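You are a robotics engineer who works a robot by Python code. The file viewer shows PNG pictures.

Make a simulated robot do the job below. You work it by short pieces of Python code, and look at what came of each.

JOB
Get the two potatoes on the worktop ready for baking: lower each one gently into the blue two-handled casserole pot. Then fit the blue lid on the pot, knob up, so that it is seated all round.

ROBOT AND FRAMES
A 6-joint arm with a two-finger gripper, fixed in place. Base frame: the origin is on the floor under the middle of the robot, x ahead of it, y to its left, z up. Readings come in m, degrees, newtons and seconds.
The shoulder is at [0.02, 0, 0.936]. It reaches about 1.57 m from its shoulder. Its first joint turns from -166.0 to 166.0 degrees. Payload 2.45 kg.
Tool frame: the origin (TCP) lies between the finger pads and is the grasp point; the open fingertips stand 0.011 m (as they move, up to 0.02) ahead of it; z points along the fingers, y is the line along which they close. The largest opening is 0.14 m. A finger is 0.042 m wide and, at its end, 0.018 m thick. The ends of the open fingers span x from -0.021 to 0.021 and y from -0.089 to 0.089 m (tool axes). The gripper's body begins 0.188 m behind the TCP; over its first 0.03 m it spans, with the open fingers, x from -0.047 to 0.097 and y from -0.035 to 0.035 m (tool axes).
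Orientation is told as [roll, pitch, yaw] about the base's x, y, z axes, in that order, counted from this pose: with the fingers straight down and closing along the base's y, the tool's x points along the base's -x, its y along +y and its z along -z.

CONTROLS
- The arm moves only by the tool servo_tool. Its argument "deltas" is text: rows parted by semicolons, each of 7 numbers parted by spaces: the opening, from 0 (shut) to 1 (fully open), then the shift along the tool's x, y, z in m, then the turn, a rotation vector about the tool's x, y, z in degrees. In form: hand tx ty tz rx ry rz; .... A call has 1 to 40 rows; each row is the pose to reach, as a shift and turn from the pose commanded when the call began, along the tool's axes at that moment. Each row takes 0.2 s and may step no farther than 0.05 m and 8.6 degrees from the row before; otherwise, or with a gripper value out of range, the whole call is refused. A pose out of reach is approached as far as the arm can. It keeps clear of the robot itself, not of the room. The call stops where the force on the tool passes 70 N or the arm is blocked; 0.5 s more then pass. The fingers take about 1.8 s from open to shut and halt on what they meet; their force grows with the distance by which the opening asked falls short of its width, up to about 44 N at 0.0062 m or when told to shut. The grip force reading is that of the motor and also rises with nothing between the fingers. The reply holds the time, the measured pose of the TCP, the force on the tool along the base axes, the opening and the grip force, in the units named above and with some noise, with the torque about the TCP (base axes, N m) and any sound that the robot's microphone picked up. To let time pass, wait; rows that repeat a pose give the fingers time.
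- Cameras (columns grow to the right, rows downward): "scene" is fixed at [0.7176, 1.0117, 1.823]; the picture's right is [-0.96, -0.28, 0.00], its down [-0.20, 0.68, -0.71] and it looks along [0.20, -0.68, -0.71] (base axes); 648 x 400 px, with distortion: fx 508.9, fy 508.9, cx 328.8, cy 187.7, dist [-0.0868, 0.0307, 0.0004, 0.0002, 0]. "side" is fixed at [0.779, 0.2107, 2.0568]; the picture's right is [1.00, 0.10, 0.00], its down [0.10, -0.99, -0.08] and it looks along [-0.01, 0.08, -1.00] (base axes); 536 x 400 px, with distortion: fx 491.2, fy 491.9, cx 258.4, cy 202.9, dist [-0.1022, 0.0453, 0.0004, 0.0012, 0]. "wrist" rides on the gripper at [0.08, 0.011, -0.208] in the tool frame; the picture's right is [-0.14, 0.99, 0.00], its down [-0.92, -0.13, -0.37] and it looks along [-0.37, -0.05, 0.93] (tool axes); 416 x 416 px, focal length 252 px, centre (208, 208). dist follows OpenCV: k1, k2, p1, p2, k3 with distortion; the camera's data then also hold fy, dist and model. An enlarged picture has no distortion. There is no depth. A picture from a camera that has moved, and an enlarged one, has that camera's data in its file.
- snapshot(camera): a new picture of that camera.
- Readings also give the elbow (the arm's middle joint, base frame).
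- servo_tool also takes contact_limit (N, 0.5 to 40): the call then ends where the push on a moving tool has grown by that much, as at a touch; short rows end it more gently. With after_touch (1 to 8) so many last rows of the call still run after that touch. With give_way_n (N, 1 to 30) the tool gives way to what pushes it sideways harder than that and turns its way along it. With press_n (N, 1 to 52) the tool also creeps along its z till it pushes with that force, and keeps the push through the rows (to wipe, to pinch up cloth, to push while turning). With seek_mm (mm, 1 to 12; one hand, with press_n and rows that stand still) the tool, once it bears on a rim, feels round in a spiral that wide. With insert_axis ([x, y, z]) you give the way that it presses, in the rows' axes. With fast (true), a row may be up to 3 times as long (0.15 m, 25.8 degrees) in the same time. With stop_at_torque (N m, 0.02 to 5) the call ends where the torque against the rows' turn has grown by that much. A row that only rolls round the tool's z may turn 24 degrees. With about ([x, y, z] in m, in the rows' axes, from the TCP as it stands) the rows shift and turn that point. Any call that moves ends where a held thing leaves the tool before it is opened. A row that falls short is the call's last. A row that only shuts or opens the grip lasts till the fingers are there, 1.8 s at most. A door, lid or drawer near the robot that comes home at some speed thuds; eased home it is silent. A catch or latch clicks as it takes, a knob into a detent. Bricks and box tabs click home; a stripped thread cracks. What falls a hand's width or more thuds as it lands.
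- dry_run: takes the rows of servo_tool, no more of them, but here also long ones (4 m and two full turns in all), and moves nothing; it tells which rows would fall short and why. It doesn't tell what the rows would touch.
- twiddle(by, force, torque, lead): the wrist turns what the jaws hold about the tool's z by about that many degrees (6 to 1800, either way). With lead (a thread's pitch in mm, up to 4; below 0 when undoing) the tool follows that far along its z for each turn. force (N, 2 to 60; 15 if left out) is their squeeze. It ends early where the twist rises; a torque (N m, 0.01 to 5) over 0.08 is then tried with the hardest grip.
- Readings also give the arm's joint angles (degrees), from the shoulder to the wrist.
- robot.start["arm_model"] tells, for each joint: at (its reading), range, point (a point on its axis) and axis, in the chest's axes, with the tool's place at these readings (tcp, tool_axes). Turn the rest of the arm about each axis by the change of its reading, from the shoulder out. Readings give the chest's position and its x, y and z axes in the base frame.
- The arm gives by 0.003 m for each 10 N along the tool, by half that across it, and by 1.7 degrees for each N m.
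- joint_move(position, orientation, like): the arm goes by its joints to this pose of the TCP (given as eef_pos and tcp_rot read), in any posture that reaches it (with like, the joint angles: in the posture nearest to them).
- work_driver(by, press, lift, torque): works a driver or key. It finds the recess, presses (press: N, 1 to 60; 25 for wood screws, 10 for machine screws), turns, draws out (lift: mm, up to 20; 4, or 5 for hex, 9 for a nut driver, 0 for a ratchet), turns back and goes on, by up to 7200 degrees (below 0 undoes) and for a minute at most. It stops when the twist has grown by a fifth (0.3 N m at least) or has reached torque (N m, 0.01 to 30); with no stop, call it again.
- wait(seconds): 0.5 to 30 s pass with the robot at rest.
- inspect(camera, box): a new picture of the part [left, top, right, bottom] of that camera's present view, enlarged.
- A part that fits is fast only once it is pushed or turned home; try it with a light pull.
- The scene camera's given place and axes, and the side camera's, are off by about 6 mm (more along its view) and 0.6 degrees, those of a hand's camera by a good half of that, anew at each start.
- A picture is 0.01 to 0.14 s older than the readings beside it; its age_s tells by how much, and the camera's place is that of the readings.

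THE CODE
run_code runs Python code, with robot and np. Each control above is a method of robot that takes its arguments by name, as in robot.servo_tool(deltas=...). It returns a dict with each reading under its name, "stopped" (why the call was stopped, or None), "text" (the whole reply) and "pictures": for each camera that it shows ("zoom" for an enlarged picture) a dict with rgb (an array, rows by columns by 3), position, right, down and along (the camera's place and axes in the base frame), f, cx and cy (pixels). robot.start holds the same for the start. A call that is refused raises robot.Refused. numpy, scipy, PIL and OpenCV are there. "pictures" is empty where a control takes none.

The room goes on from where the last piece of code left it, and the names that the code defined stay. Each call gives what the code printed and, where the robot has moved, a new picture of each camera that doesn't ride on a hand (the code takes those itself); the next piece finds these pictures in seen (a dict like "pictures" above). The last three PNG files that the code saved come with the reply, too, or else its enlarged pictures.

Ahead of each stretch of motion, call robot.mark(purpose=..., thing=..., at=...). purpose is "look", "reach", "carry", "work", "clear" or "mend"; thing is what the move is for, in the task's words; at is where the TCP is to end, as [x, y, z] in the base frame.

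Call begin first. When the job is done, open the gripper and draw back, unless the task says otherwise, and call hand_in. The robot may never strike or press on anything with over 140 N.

Request:
begin()

```text
The code runs in /workdir/runs/start0.
time: 0.0
eef_pos: [0.6369, 0.2678, 1.3012]
tcp_rot: [-0.1, 0.0, 0.0]
ft_force: [-0.2, 0.7, 0.2]
wrist_torque: [-0.02, -0.01, 0.03]
opening: 0.1398
grasp_force: 0.0
joint angles: [-23.4, 6.0, 0.0, 89.6, 0.0, 84.4, 23.5]
elbow: [0.1308, 0.0476, 1.6266]
chest position: [-0.0001, -0.0008, 0.9361]
chest axes: [[1.0, -0.0004, -0.0001], [0.0004, 1.0, -0.0001], [0.0001, 0.0001, 1.0]]
at 0 s; pictures: scene, side
```

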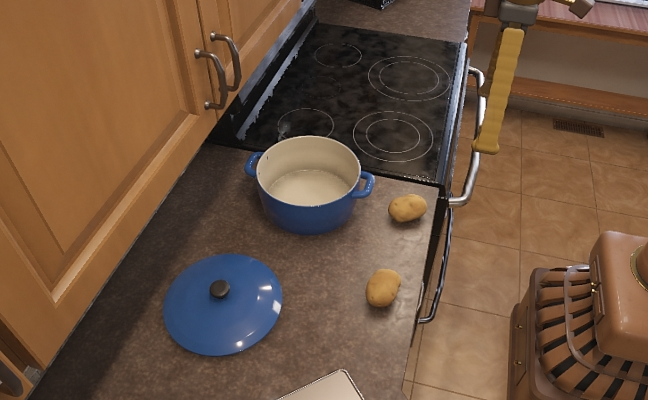

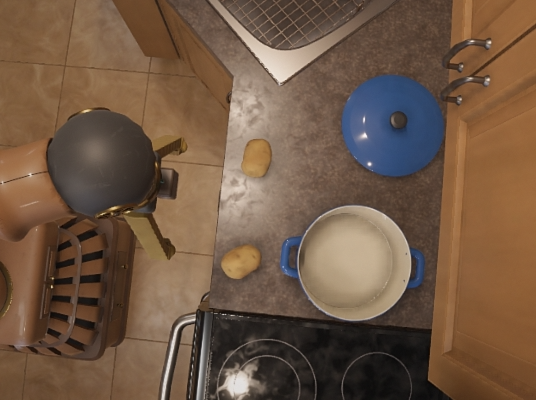

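```python
import numpy as np, cv2
from PIL import Image
print(robot.start.keys())
print(robot.start['text'])
print(robot.start['arm_model'])
for k,v in robot.start['pictures'].items():
    print(k,{a:b for a,b in v.items() if a!='rgb'})
def save(p,n):
    Image.fromarray(p['rgb']).save(n)
r=robot.snapshot(camera='wrist')
print(r['text'])
w0=r['pictures']['wrist']; print({a:b for a,b in w0.items() if a!='rgb'})
Image.fromarray(w0['rgb']).resize((832,832),Image.LANCZOS).save('w0.png')
z1=robot.inspect(camera='scene',box=[140,110,460,370])['pictures']['zoom']; save(z1,'z1.png')
z2=robot.inspect(camera='side',box=[200,50,480,340])['pictures']['zoom']; save(z2,'z2.png')
for z in (z1,z2): print(z['rgb'].shape,{a:b for a,b in z.items() if a!='rgb'})
```

```text
dict_keys(['stopped', 'text', 'time', 'eef_pos', 'tcp_rot', 'ft_force', 'wrist_torque', 'opening', 'grasp_force', 'joint angles', 'elbow', 'chest position', 'chest axes', 'pictures', 'arm_model'])
time: 0.0
eef_pos: [0.6369, 0.2678, 1.3012]
tcp_rot: [-0.1, 0.0, 0.0]
ft_force: [-0.2, 0.7, 0.2]
wrist_torque: [-0.02, -0.01, 0.03]
opening: 0.1398
grasp_force: 0.0
joint angles: [-23.4, 6.0, 0.0, 89.6, 0.0, 84.4, 23.5]
elbow: [0.1308, 0.0476, 1.6266]
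chest position: [-0.0001, -0.0008, 0.9361]
chest axes: [[1.0, -0.0004, -0.0001], [0.0004, 1.0, -0.0001], [0.0001, 0.0001, 1.0]]
{'at': [-23.43, 6.01, 0.0, 89.59, 0.01, 84.39, 23.45], 'range': [[-164.0, 164.0], [-84.0, 118.0], [0.0, 0.0], [2.0, 147.0], [-164.0, 164.0], [-115.0, 115.0], [-172.0, 172.0]], 'point': [[0.02, 0.0, -0.2169], [0.0199, 0.0, 0.0003], [0.0401, 0.0087, 0.2091], [0.131, 0.0481, 0.6914], [0.296, 0.1196, 0.7221], [0.6376, 0.2676, 0.6857], [0.6376, 0.2676, 0.6157]], 'axis': [[0.0001, 0.0001, -1.0], [-0.3976, 0.9175, 0.0], [0.0, 0.0, 0.0], [-0.3976, 0.9175, 0.0], [0.9132, 0.3957, -0.0974], [-0.3976, 0.9176, 0.0002], [0.0002, 0.0003, -1.0]], 'slides': [False, False, False, False, False, False, False], 'tcp': [0.6376, 0.2677, 0.3657], 'tool_axes': [[-1.0, 0.0004, -0.0002], [0.0004, 1.0, 0.0003], [0.0002, 0.0003, -1.0]]}
scene {'position': array([0.7176, 1.0117, 1.823 ]), 'right': array([-0.9608, -0.2771,  0.    ]), 'down': array([-0.1958,  0.6791, -0.7074]), 'along': array([ 0.196 , -0.6797, -0.7068]), 'f': 508.9, 'cx': 328.8, 'cy': 187.7, 'fy': 508.9, 'dist': array([-0.0868,  0.0307,  0.0004,  0.0002,  0.    ]), 'model': 'radial', 'age_s': 0.131}
wrist {'position': array([0.5573, 0.2788, 1.509 ]), 'right': array([0.1372, 0.9906, 0.0013]), 'down': array([ 0.9207, -0.128 ,  0.3686]), 'along': array([ 0.3653, -0.0494, -0.9296]), 'f': 251.9, 'cx': 208.0, 'cy': 208.0, 'age_s': 0.133}
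side {'position': array([0.779 , 0.2107, 2.0568]), 'right': array([0.9951, 0.0987, 0.    ]), 'down': array([ 0.0985, -0.9921, -0.0777]), 'along': array([-0.0077,  0.0773, -0.997 ]), 'f': 491.2, 'cx': 258.4, 'cy': 202.9, 'fy': 491.9, 'dist': array([-0.1022,  0.0453,  0.0004,  0.0012,  0.    ]), 'model': 'radial', 'age_s': 0.105}
taken
{'position': array([0.5573, 0.2788, 1.509 ]), 'right': array([0.1372, 0.9906, 0.0013]), 'down': array([ 0.9207, -0.128 ,  0.3686]), 'along': array([ 0.3653, -0.0494, -0.9296]), 'f': 251.9, 'cx': 208.0, 'cy': 208.0, 'age_s': 0.133}
(398, 648, 3) {'position': array([0.7176, 1.0117, 1.823 ]), 'right': array([-0.9608, -0.2771,  0.    ]), 'down': array([-0.1958,  0.6791, -0.7074]), 'along': array([ 0.196 , -0.6797, -0.7068]), 'f': 763.4, 'cx': 368.7, 'cy': 118.2, 'age_s': 0.131}
(396, 536, 3) {'position': array([0.779 , 0.2107, 2.0568]), 'right': array([0.9951, 0.0987, 0.    ]), 'down': array([ 0.0985, -0.9921, -0.0777]), 'along': array([-0.0077,  0.0773, -0.997 ]), 'f': 653.6, 'cx': 155.9, 'cy': 208.8, 'age_s': 0.105}
at 0 s; pictures: w0.png, z1.png, z2.png
```

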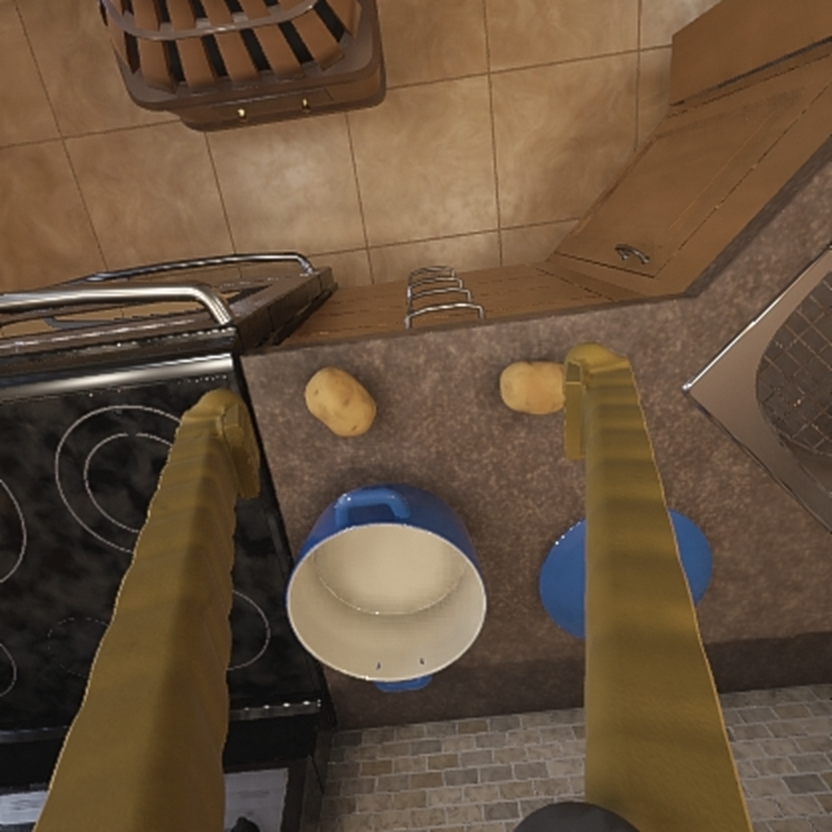

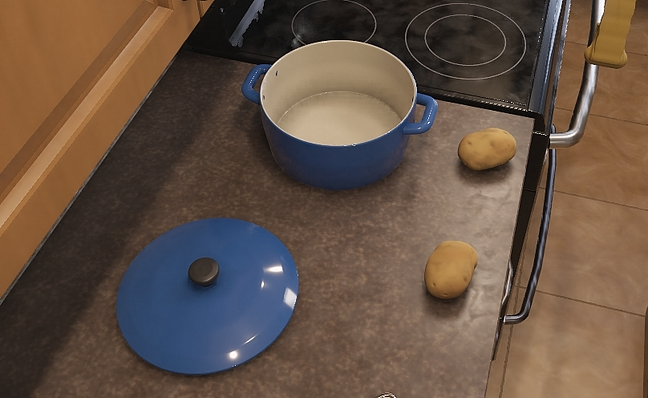

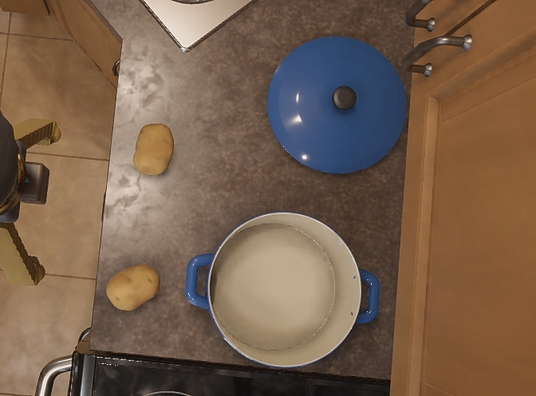

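```python
def zoom(cam,box,n=None,s=2):
    z=robot.inspect(camera=cam,box=box)['pictures']['zoom']
    if n:
        im=Image.fromarray(z['rgb']); im.resize((im.width*s,im.height*s),Image.LANCZOS).save(n)
    print(cam,box,z['rgb'].shape,z['f'],z['cx'],z['cy'])
    return z
def ray(c,u,v):
    if 'dist' in c:
        K=np.array([[c['f'],0,c['cx']],[0,c['fy'],c['cy']],[0,0,1]])
        x,y=cv2.undistortPoints(np.array([[[u,v]]],float),K,np.array(c['dist']))[0,0]
    else:
        x=(u-c['cx'])/c['f']; y=(v-c['cy'])/c['f']
    d=np.array(c['along'])+x*np.array(c['right'])+y*np.array(c['down'])
    return np.array(c['position']),d/np.linalg.norm(d)
def proj(c,P):
    P=np.atleast_2d(P)-c['position']
    z=P@c['along']; x=P@c['right']/z; y=P@c['down']/z
    if 'dist' in c:
        k1,k2,p1,p2,k3=c['dist']; r2=x*x+y*y; k=1+k1*r2+k2*r2**2
        x,y=x*k+2*p1*x*y+p2*(r2+2*x*x), y*k+p1*(r2+2*y*y)+2*p2*x*y
    return np.stack([c['cx']+c['f']*x,c['cy']+c.get('fy',c['f'])*y],1)
def onz(c,u,v,z):
    o,d=ray(c,u,v); return o+d*(z-o[2])/d[2]
def tri(*obs):
    A=np.zeros((3,3));b=np.zeros(3);R=[]
    for c,u,v in obs:
        o,d=ray(c,u,v);M=np.eye(3)-np.outer(d,d);A+=M;b+=M@o;R.append((o,M))
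    p=np.linalg.solve(A,b)
    return p,[round(float(np.linalg.norm(M@(p-o))),4) for o,M in R]
np.set_printoptions(precision=4,suppress=True)
pot_sc=zoom('scene',[225,125,395,240],'a.png')
pot_si=zoom('side',[270,198,435,328],'b.png')
pot_w=zoom('wrist',[130,230,255,355],'c.png')
```

```text
scene [225, 125, 395, 240] (398, 648, 3) 1752.4 389.2 216.8
side [270, 198, 435, 328] (396, 536, 3) 1471.1 -18.5 14.9
wrist [130, 230, 255, 355] (416, 416, 3) 838.3 259.6 -73.2
at 0 s; pictures: a.png, b.png, c.png
```

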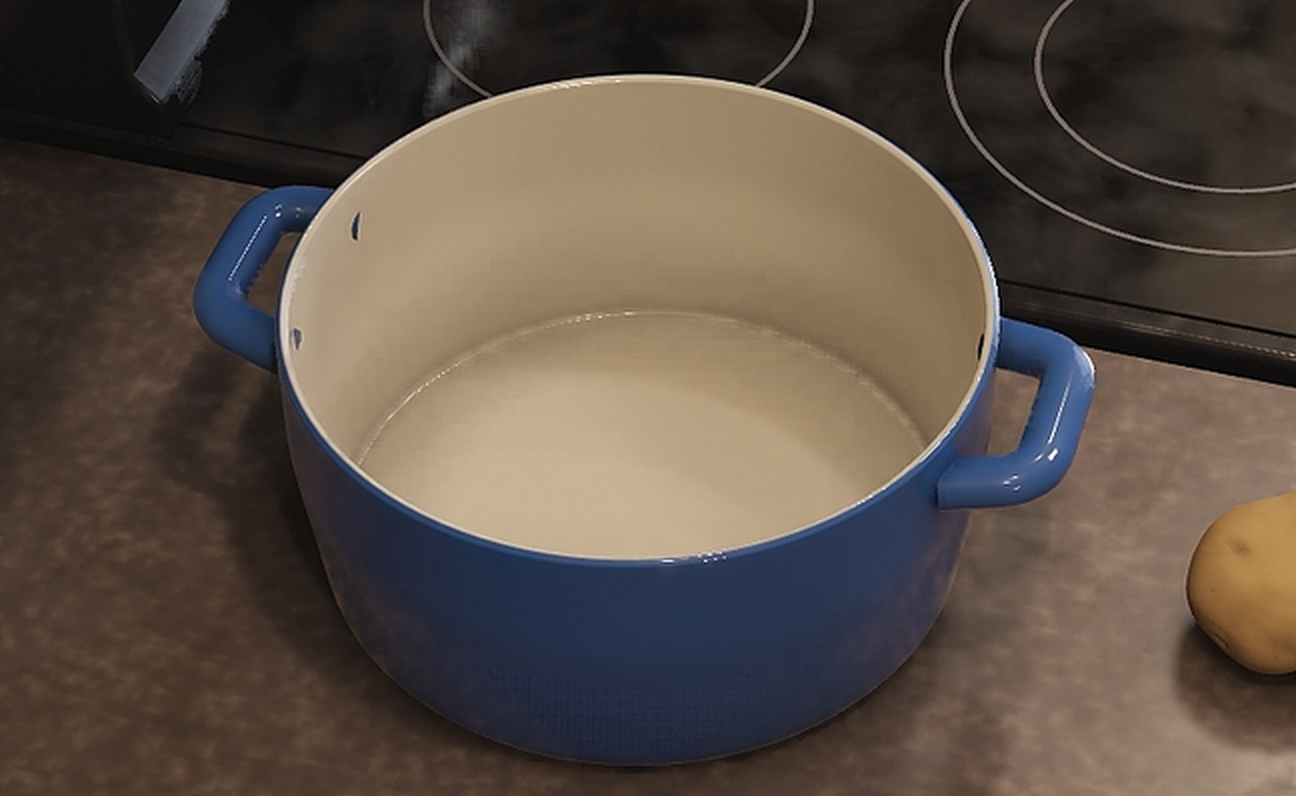

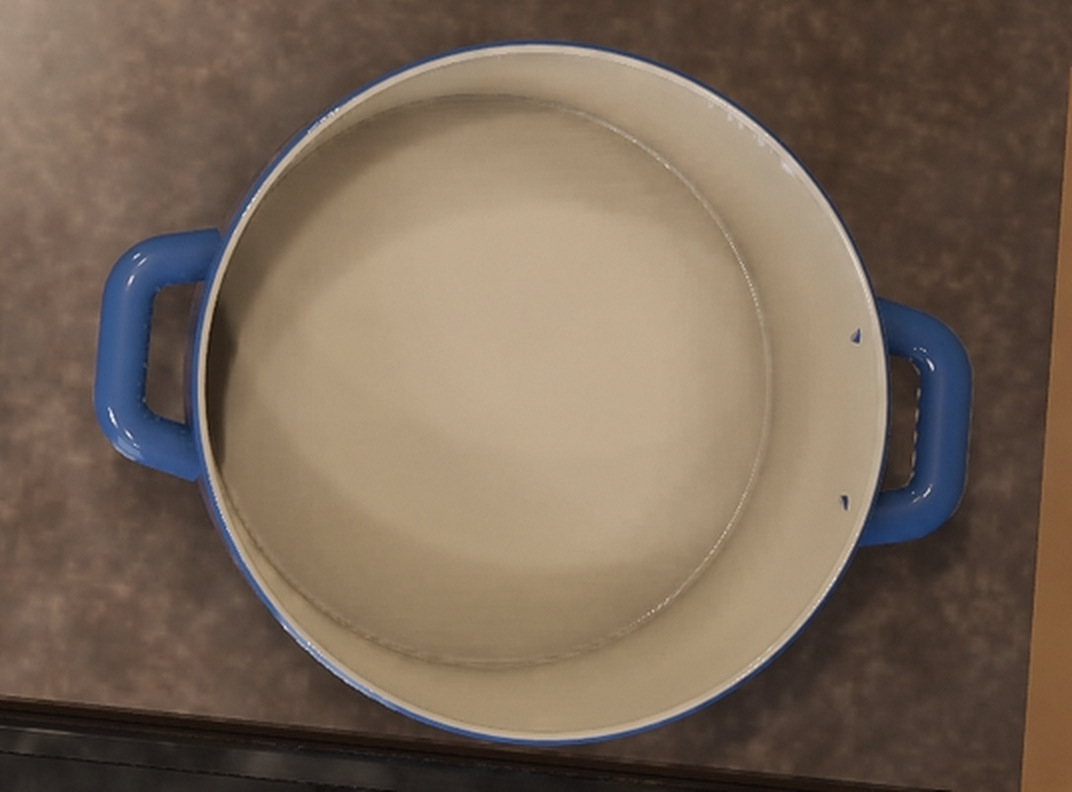

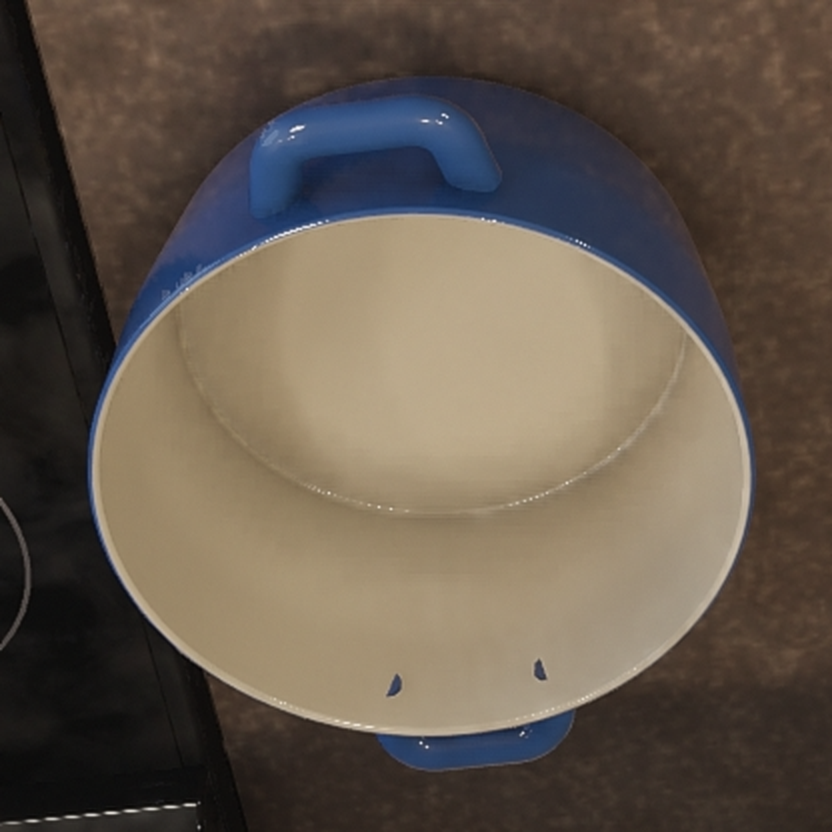

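```python
lid_sc=zoom('scene',[140,245,305,362],'a.png')
lid_si=zoom('side',[325,65,470,185],'b.png')
knob_sc=zoom('scene',[180,265,260,315],'c.png')
```

```text
scene [140, 245, 305, 362] (398, 648, 3) 1678.2 681.2 -189.2
side [325, 65, 470, 185] (396, 536, 3) 1576.4 -186.7 453.0
scene [180, 265, 260, 315] (398, 648, 3) 3949.0 1176.8 -602.3
at 0 s; pictures: a.png, b.png, c.png
```

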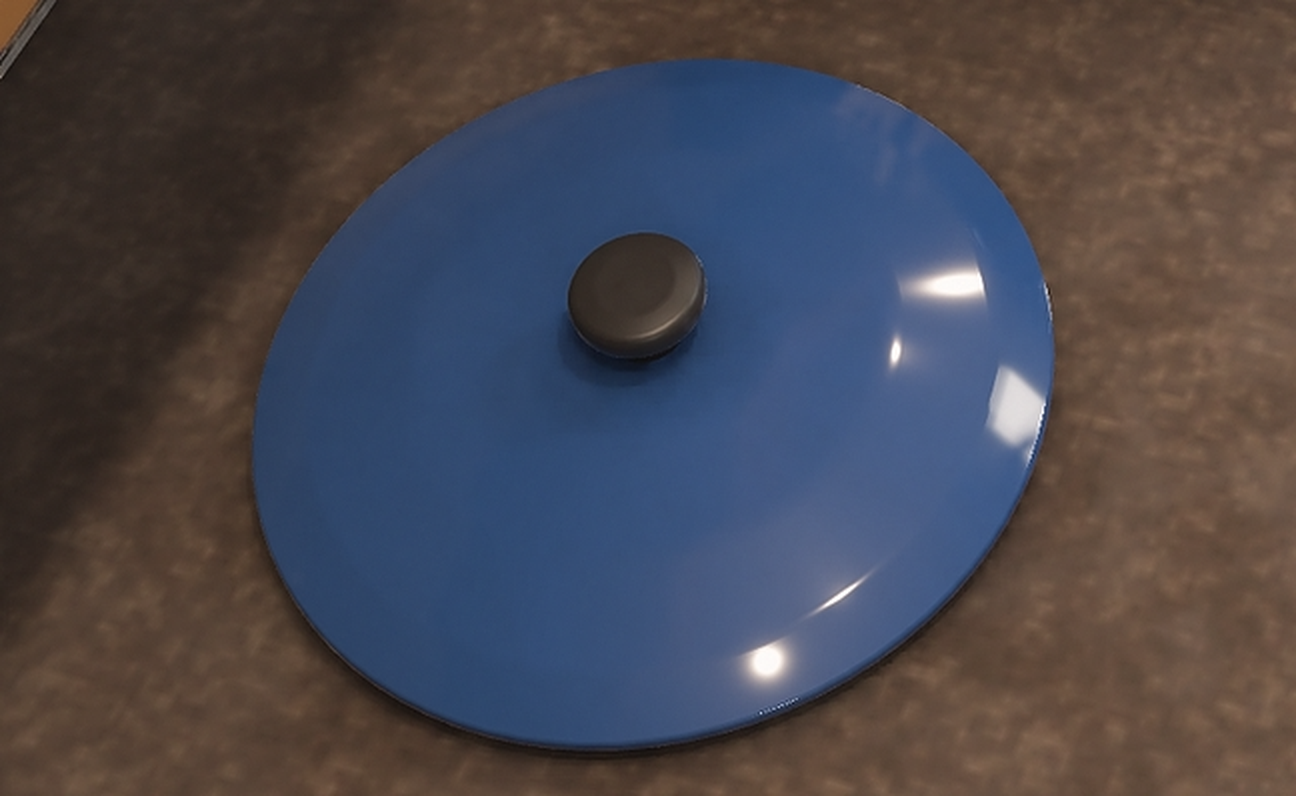

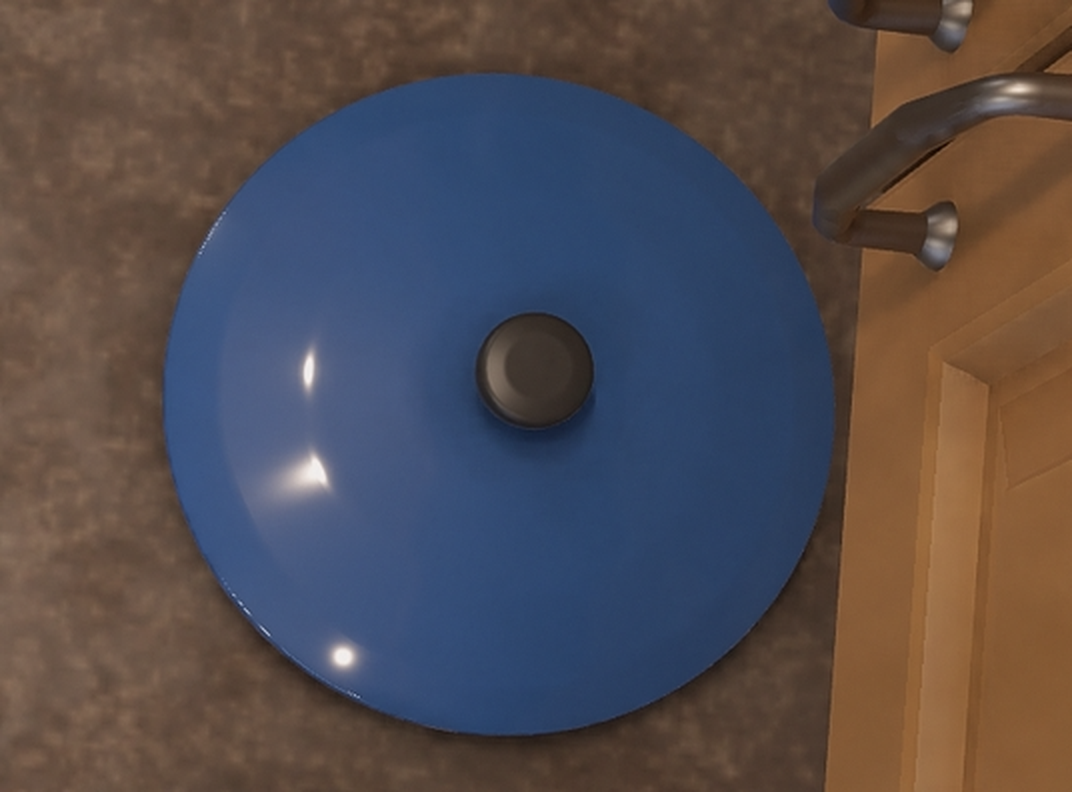

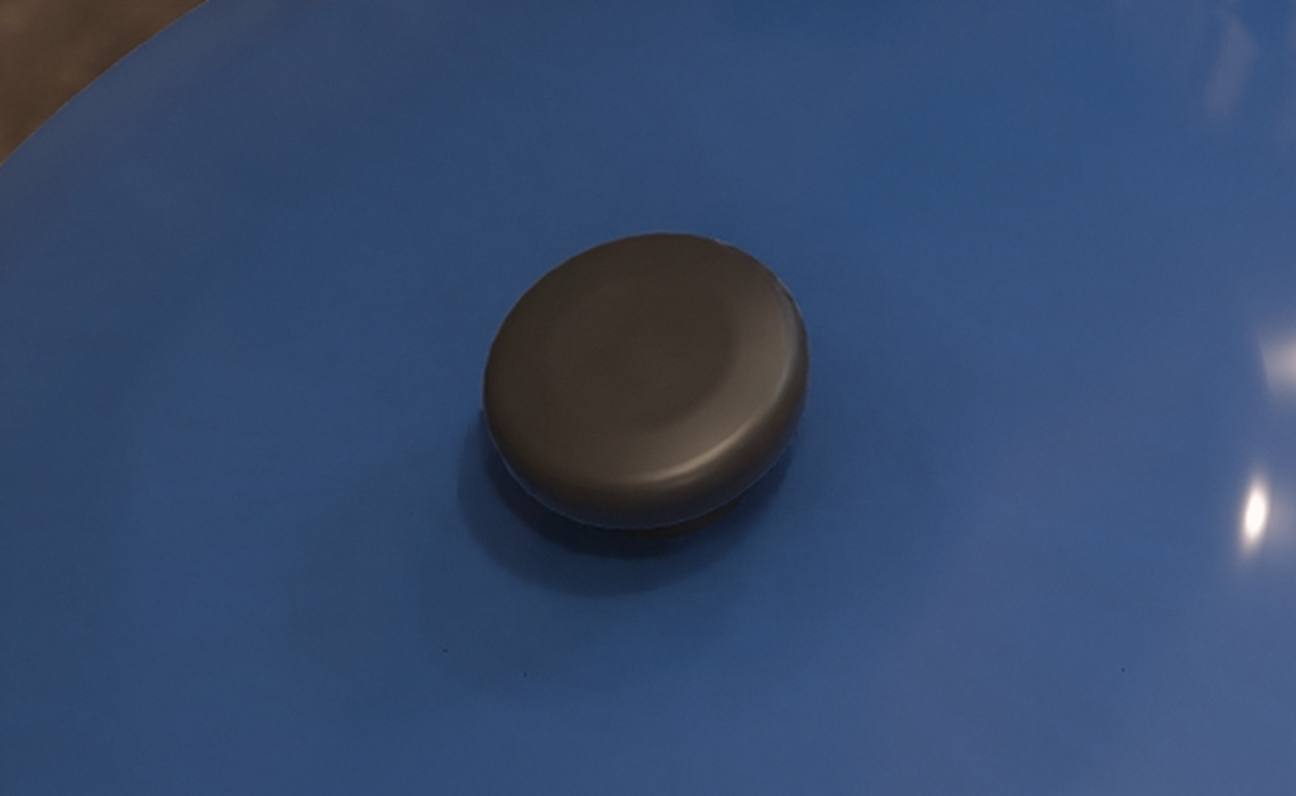

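```python
from scipy.optimize import least_squares
S0=robot.start['pictures']
def fitcircle(obs,x0,fixz=None):
    def res(x):
        out=[]
        z=x[2] if fixz is None else fixz
        for c,pts in obs:
            for u,v in pts:
                p=onz(c,u,v,z); out.append(np.hypot(p[0]-x[0],p[1]-x[1])-x[3])
        return out
    s=least_squares(res,x0,loss='soft_l1',f_scale=0.001)
    if fixz is not None: s.x[2]=fixz
    return s.x,np.std(s.fun)
H=lambda L:np.array(L,float)/2
rim=[(pot_sc,H([(640,74),(278,330),(998,315),(630,562),(400,141),(900,149),(400,502),(880,496)])),
     (pot_si,H([(540,43),(198,380),(888,395),(545,741),(300,143),(800,165),(300,639),(790,638)])),
     (pot_w,H([(420,213),(92,470),(751,470),(420,735),(200,276),(650,286),(200,664),(650,663)]))]
print('rim',fitcircle(rim,[.97,.2,1.02,.12]))
for pair in ((0,1),(0,2),(1,2)): print(pair,fitcircle([rim[i] for i in pair],[.97,.2,1.02,.12]))
print('marks',tri((pot_sc,356/2,227/2),(pot_si,844/2,502/2),(pot_w,394/2,686/2)),tri((pot_sc,296/2,339/2),(pot_si,856/2,337/2),(pot_w,540/2,670/2)))
lid=[(lid_sc,H([(710,58),(253,450),(1054,340),(600,748),(400,171),(900,103),(900,643),(350,662)])),(lid_si,H([(500,72),(164,400),(835,405),(500,735),(262,167),(740,171),(262,632),(740,637)]))]
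print('lid',fitcircle(lid,[1.05,.5,.93,.12]))
print('knob',tri((lid_sc,637/2,295/2),(lid_si,535/2,371/2)),'top',tri((knob_sc,640/2,345/2),(lid_si,537/2,368/2)))
floor=[(pot_sc,H([(630,312),(430,380),(850,368),(370,443),(915,430)])),(pot_si,H([(490,94),(768,380),(490,664),(660,160),(660,608),(300,600)])),(pot_w,H([(430,514),(180,320),(686,340),(310,486),(560,488),(640,430)]))]
print('floor',fitcircle(floor,[.97,.2,.92,.11]))
p_sc=zoom('scene',[330,180,460,320],'a.png')
p_si=zoom('side',[190,125,300,295],'b.png')
p_w=zoom('wrist',[140,130,300,290],'c.png')
```

```text
rim (array([1.0005, 0.183 , 1.0141, 0.1224]), np.float64(0.0062808331077155435))
(0, 1) (array([0.9905, 0.1862, 1.0184, 0.1216]), np.float64(0.007079282773003278))
(0, 2) (array([1.0064, 0.18  , 1.0088, 0.1233]), np.float64(0.0013752948335815376))
(1, 2) (array([0.9827, 0.1855, 1.0346, 0.1186]), np.float64(0.0008091063046310698))
marks (array([1.1113, 0.155 , 0.9958]), [0.009, 0.0101, 0.005]) (array([1.1111, 0.2145, 0.9954]), [0.0084, 0.01, 0.0046])
lid (array([1.0753, 0.5167, 0.9161, 0.124 ]), np.float64(0.006567582780787018))
knob (array([1.0802, 0.5189, 0.9582]), [0.0081, 0.0081]) top (array([1.0796, 0.5183, 0.9652]), [0.0088, 0.0088])
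floor (array([1.0054, 0.1823, 0.9057, 0.1079]), np.float64(0.00684615253396225))
scene [330, 180, 460, 320] (398, 648, 3) 1430.6 135.8 21.8
side [190, 125, 300, 295] (396, 536, 3) 1138.5 299.4 181.2
wrist [140, 130, 300, 290] (416, 416, 3) 654.9 176.8 202.8
at 0 s; pictures: a.png, b.png, c.png
```

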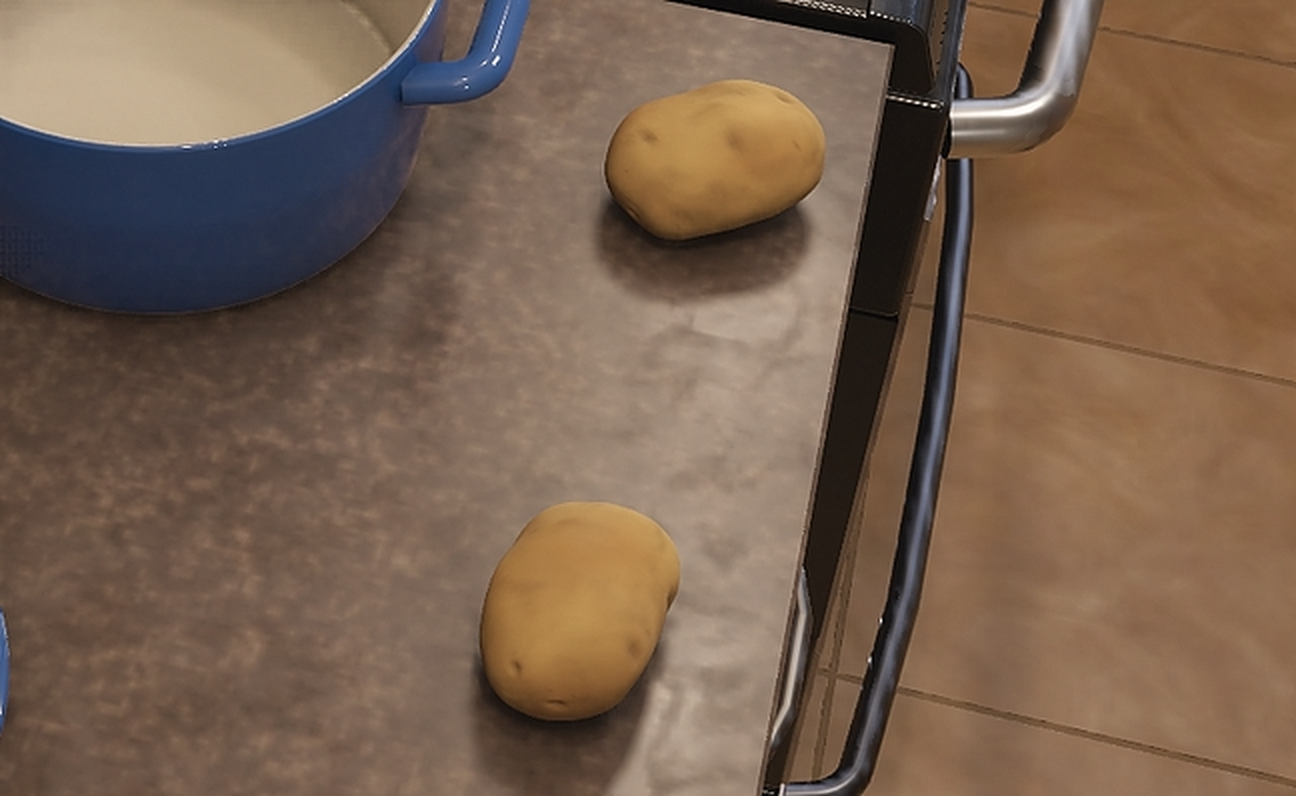

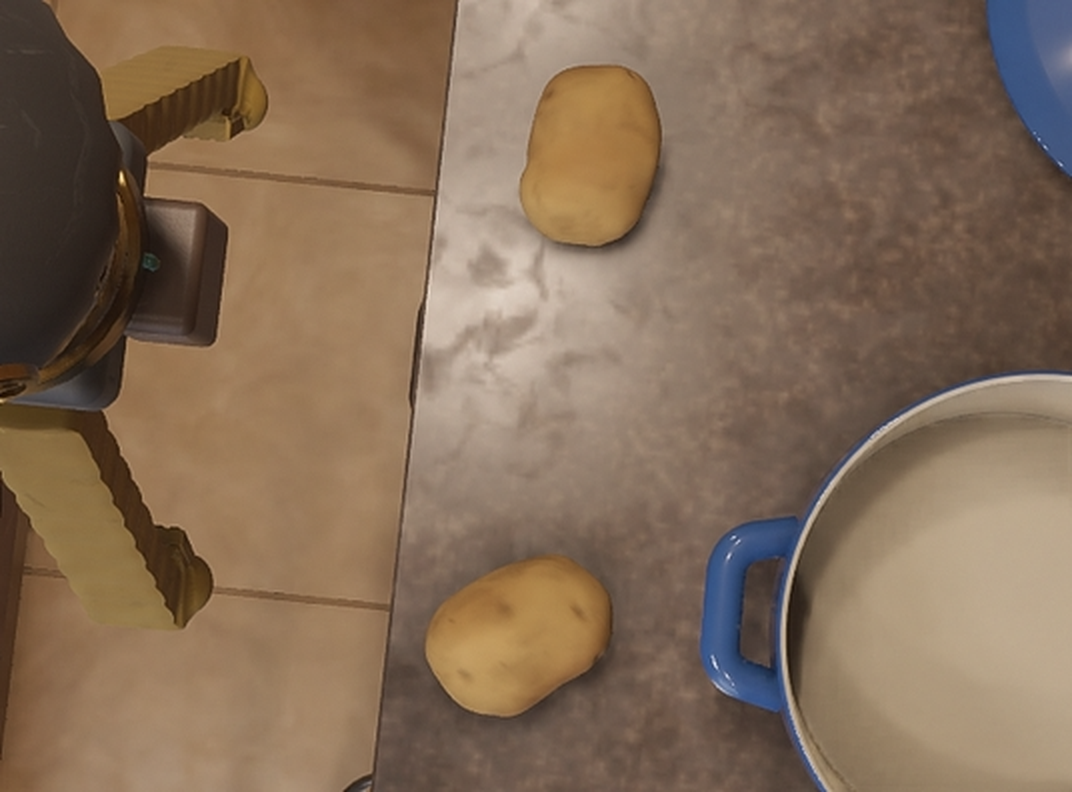

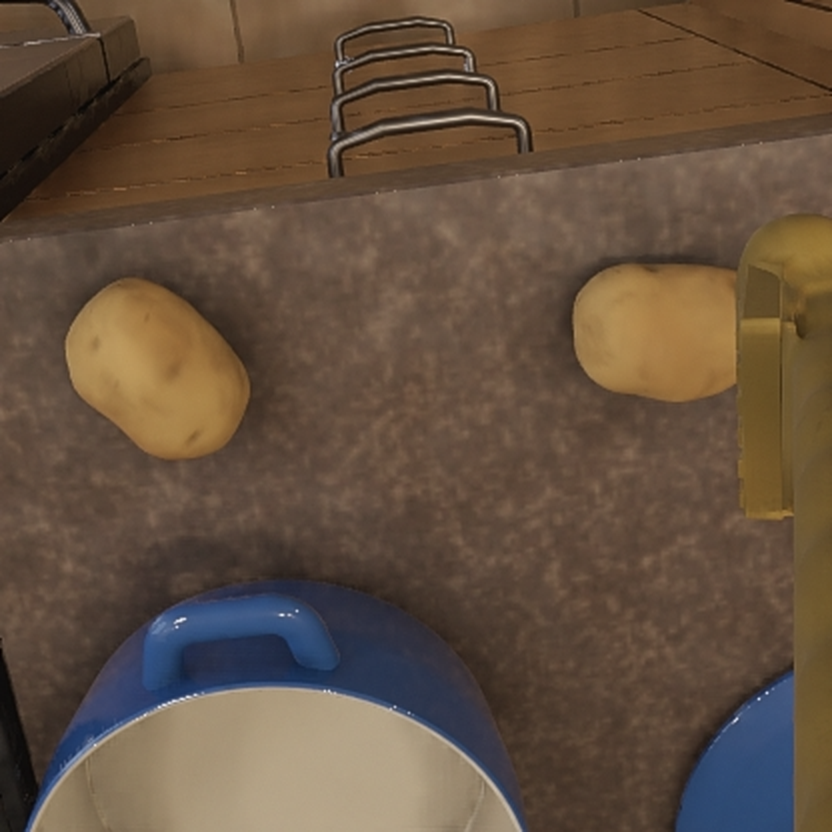

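```python
h_sc=zoom('scene',[130,0,330,150],'a.png')
h_si=zoom('side',[410,20,520,120],'b.png')
g_sc=zoom('scene',[420,0,648,170],'c.png')
```

```text
scene [130, 0, 330, 150] (398, 648, 3) 1308.8 584.3 494.7
side [410, 20, 520, 120] (396, 536, 3) 1836.8 -525.6 708.7
scene [420, 0, 648, 170] (398, 648, 3) 1137.9 -150.1 437.4
at 0 s; pictures: a.png, b.png, c.png
```

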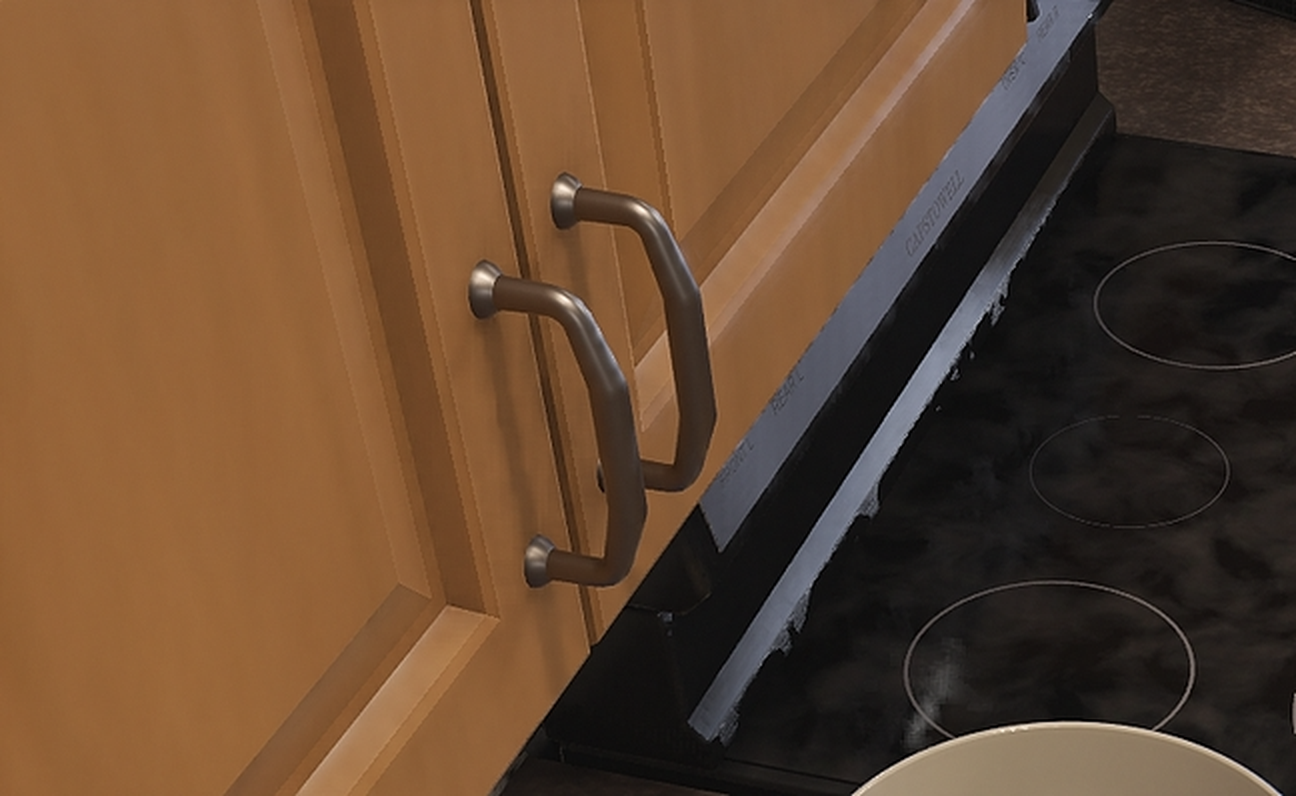

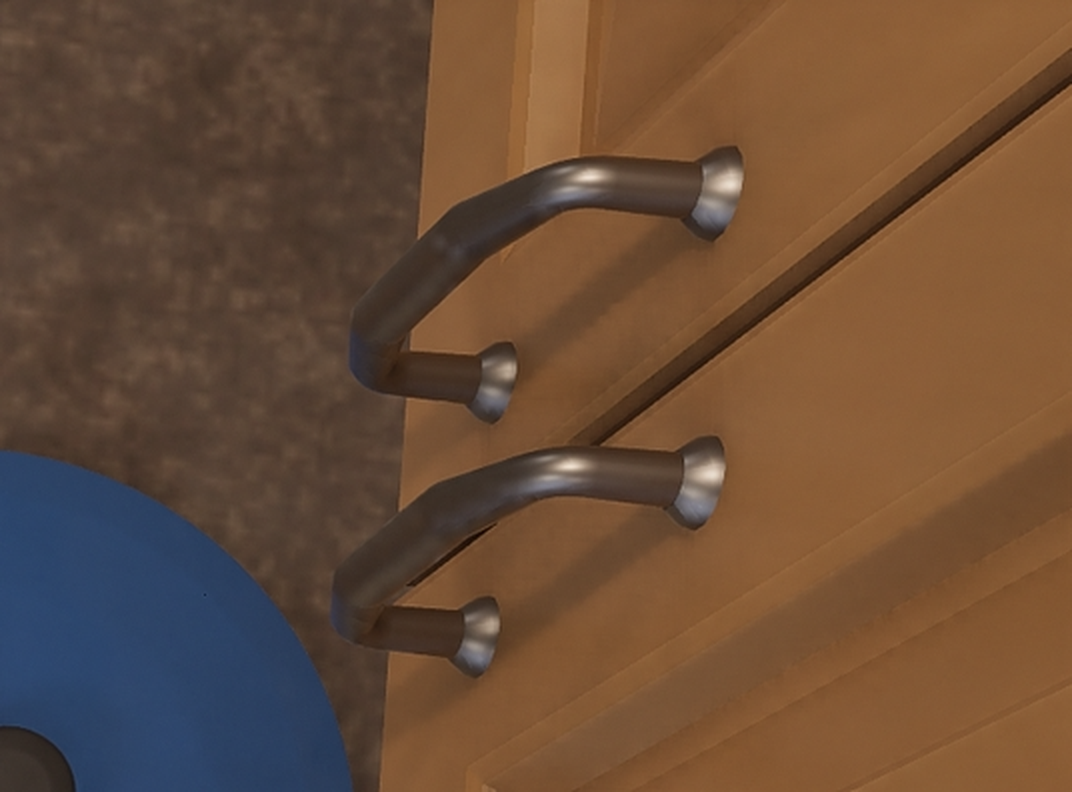

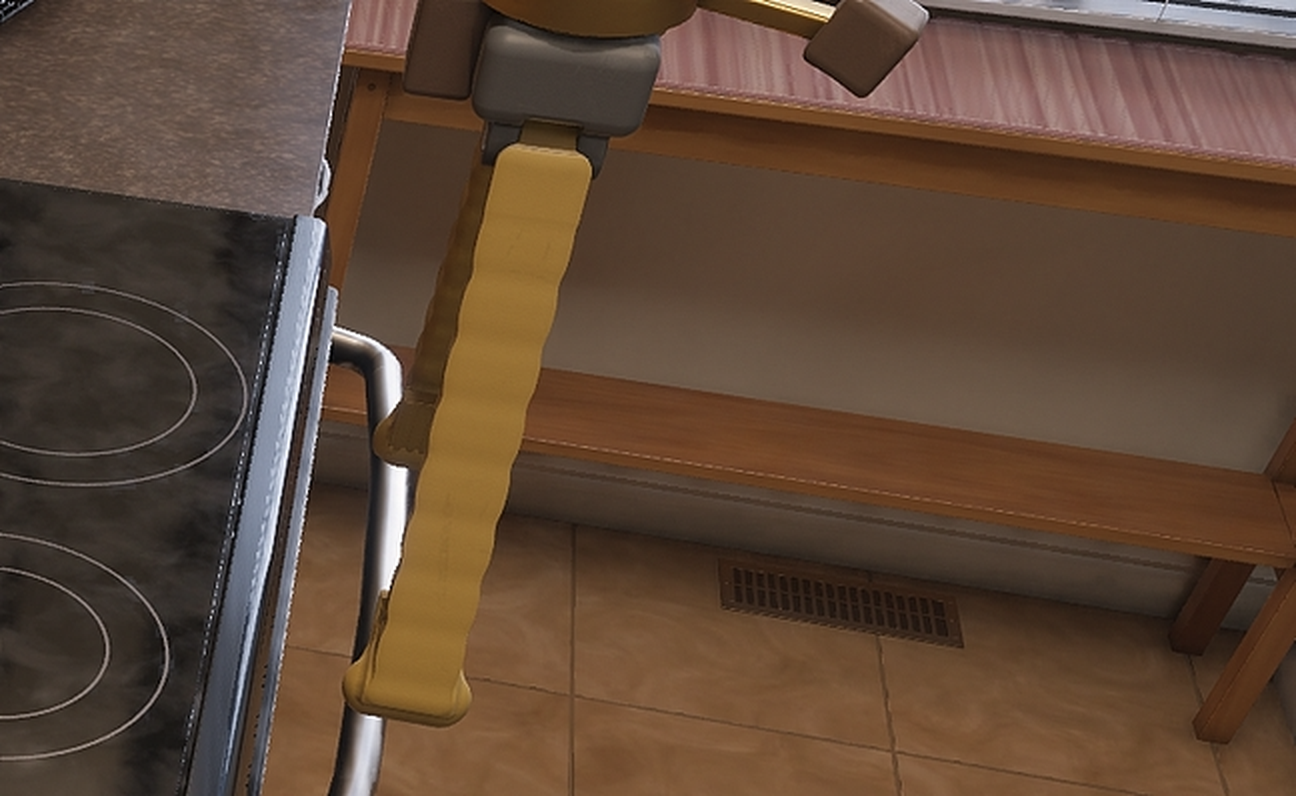

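```python
s_sc=zoom('scene',[290,330,420,400],'a.png')
s_si=zoom('side',[220,40,310,110],'b.png')
s_w=zoom('wrist',[310,130,390,210],'c.png')
```

```text
scene [290, 330, 420, 400] (398, 648, 3) 2494.7 193.2 -681.4
side [220, 40, 310, 110] (396, 536, 3) 2716.3 231.3 910.2
wrist [310, 130, 390, 210] (416, 416, 3) 1309.8 -530.4 405.6
at 0 s; pictures: a.png, b.png, c.png
```

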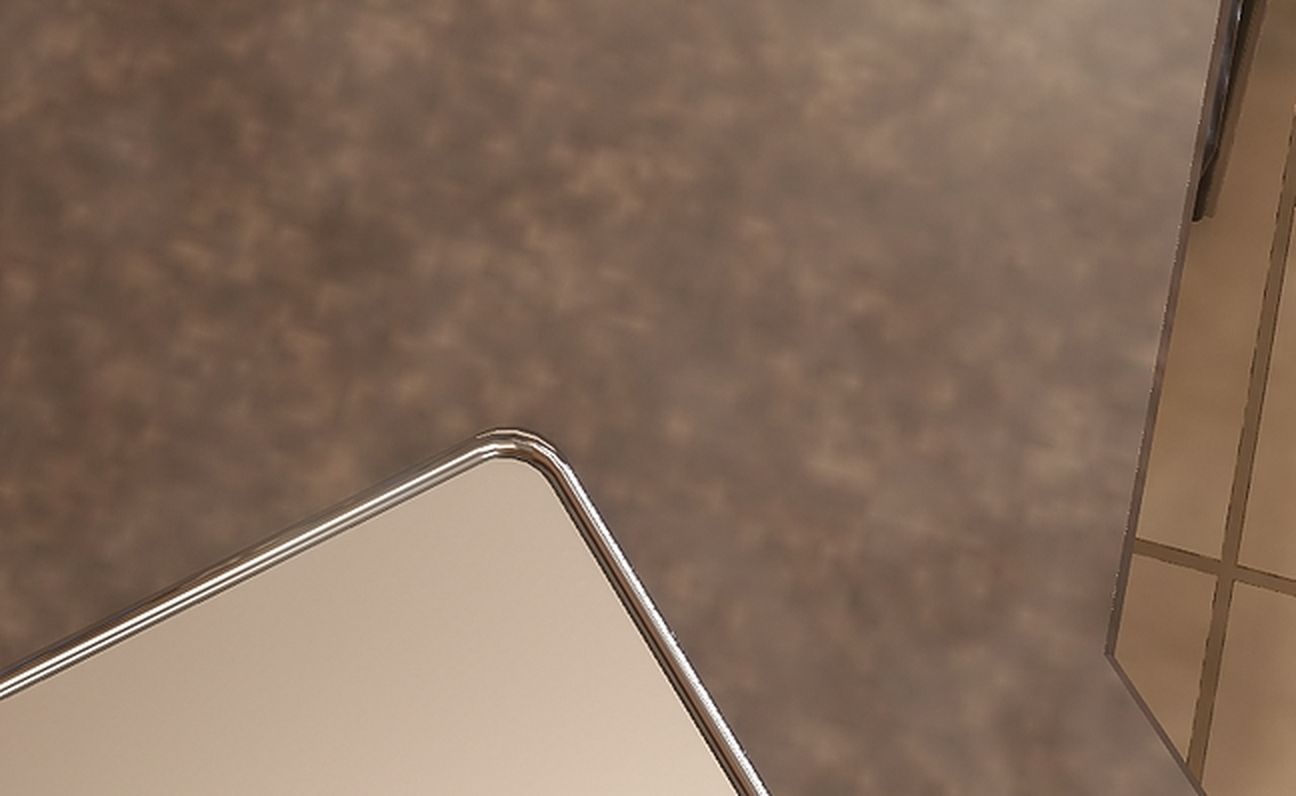

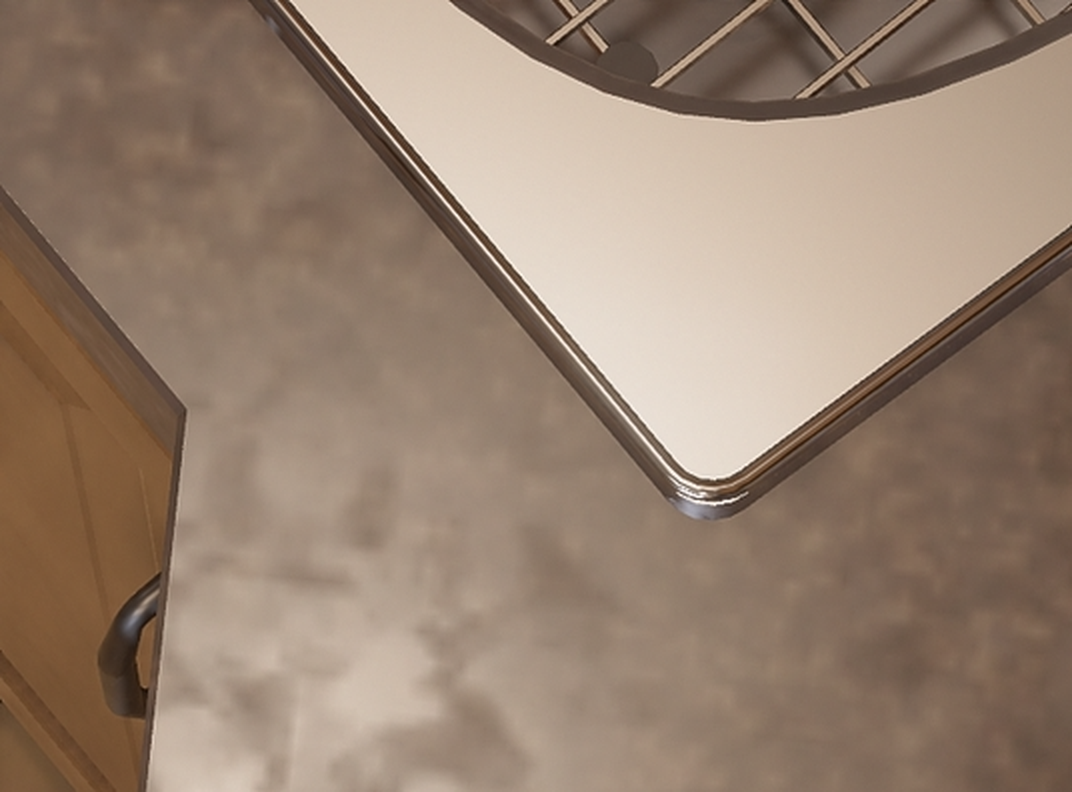

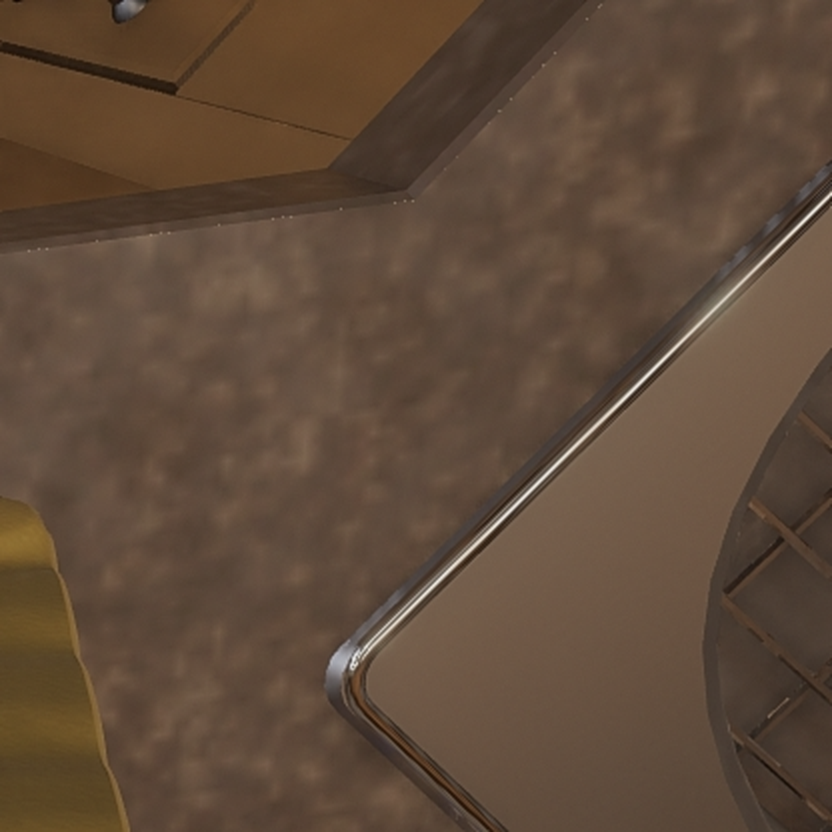

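```python
c_sc=zoom('scene',[340,100,480,210],'a.png')
c_si=zoom('side',[180,280,450,400],'b.png')
c_w=zoom('wrist',[20,160,140,280],'c.png')
```

```text
scene [340, 100, 480, 210] (398, 648, 3) 1821.7 30.5 317.2
side [180, 280, 450, 400] (396, 536, 3) 951.4 154.7 -20.0
wrist [20, 160, 140, 280] (416, 416, 3) 873.2 651.7 166.4
at 0 s; pictures: a.png, b.png, c.png
```

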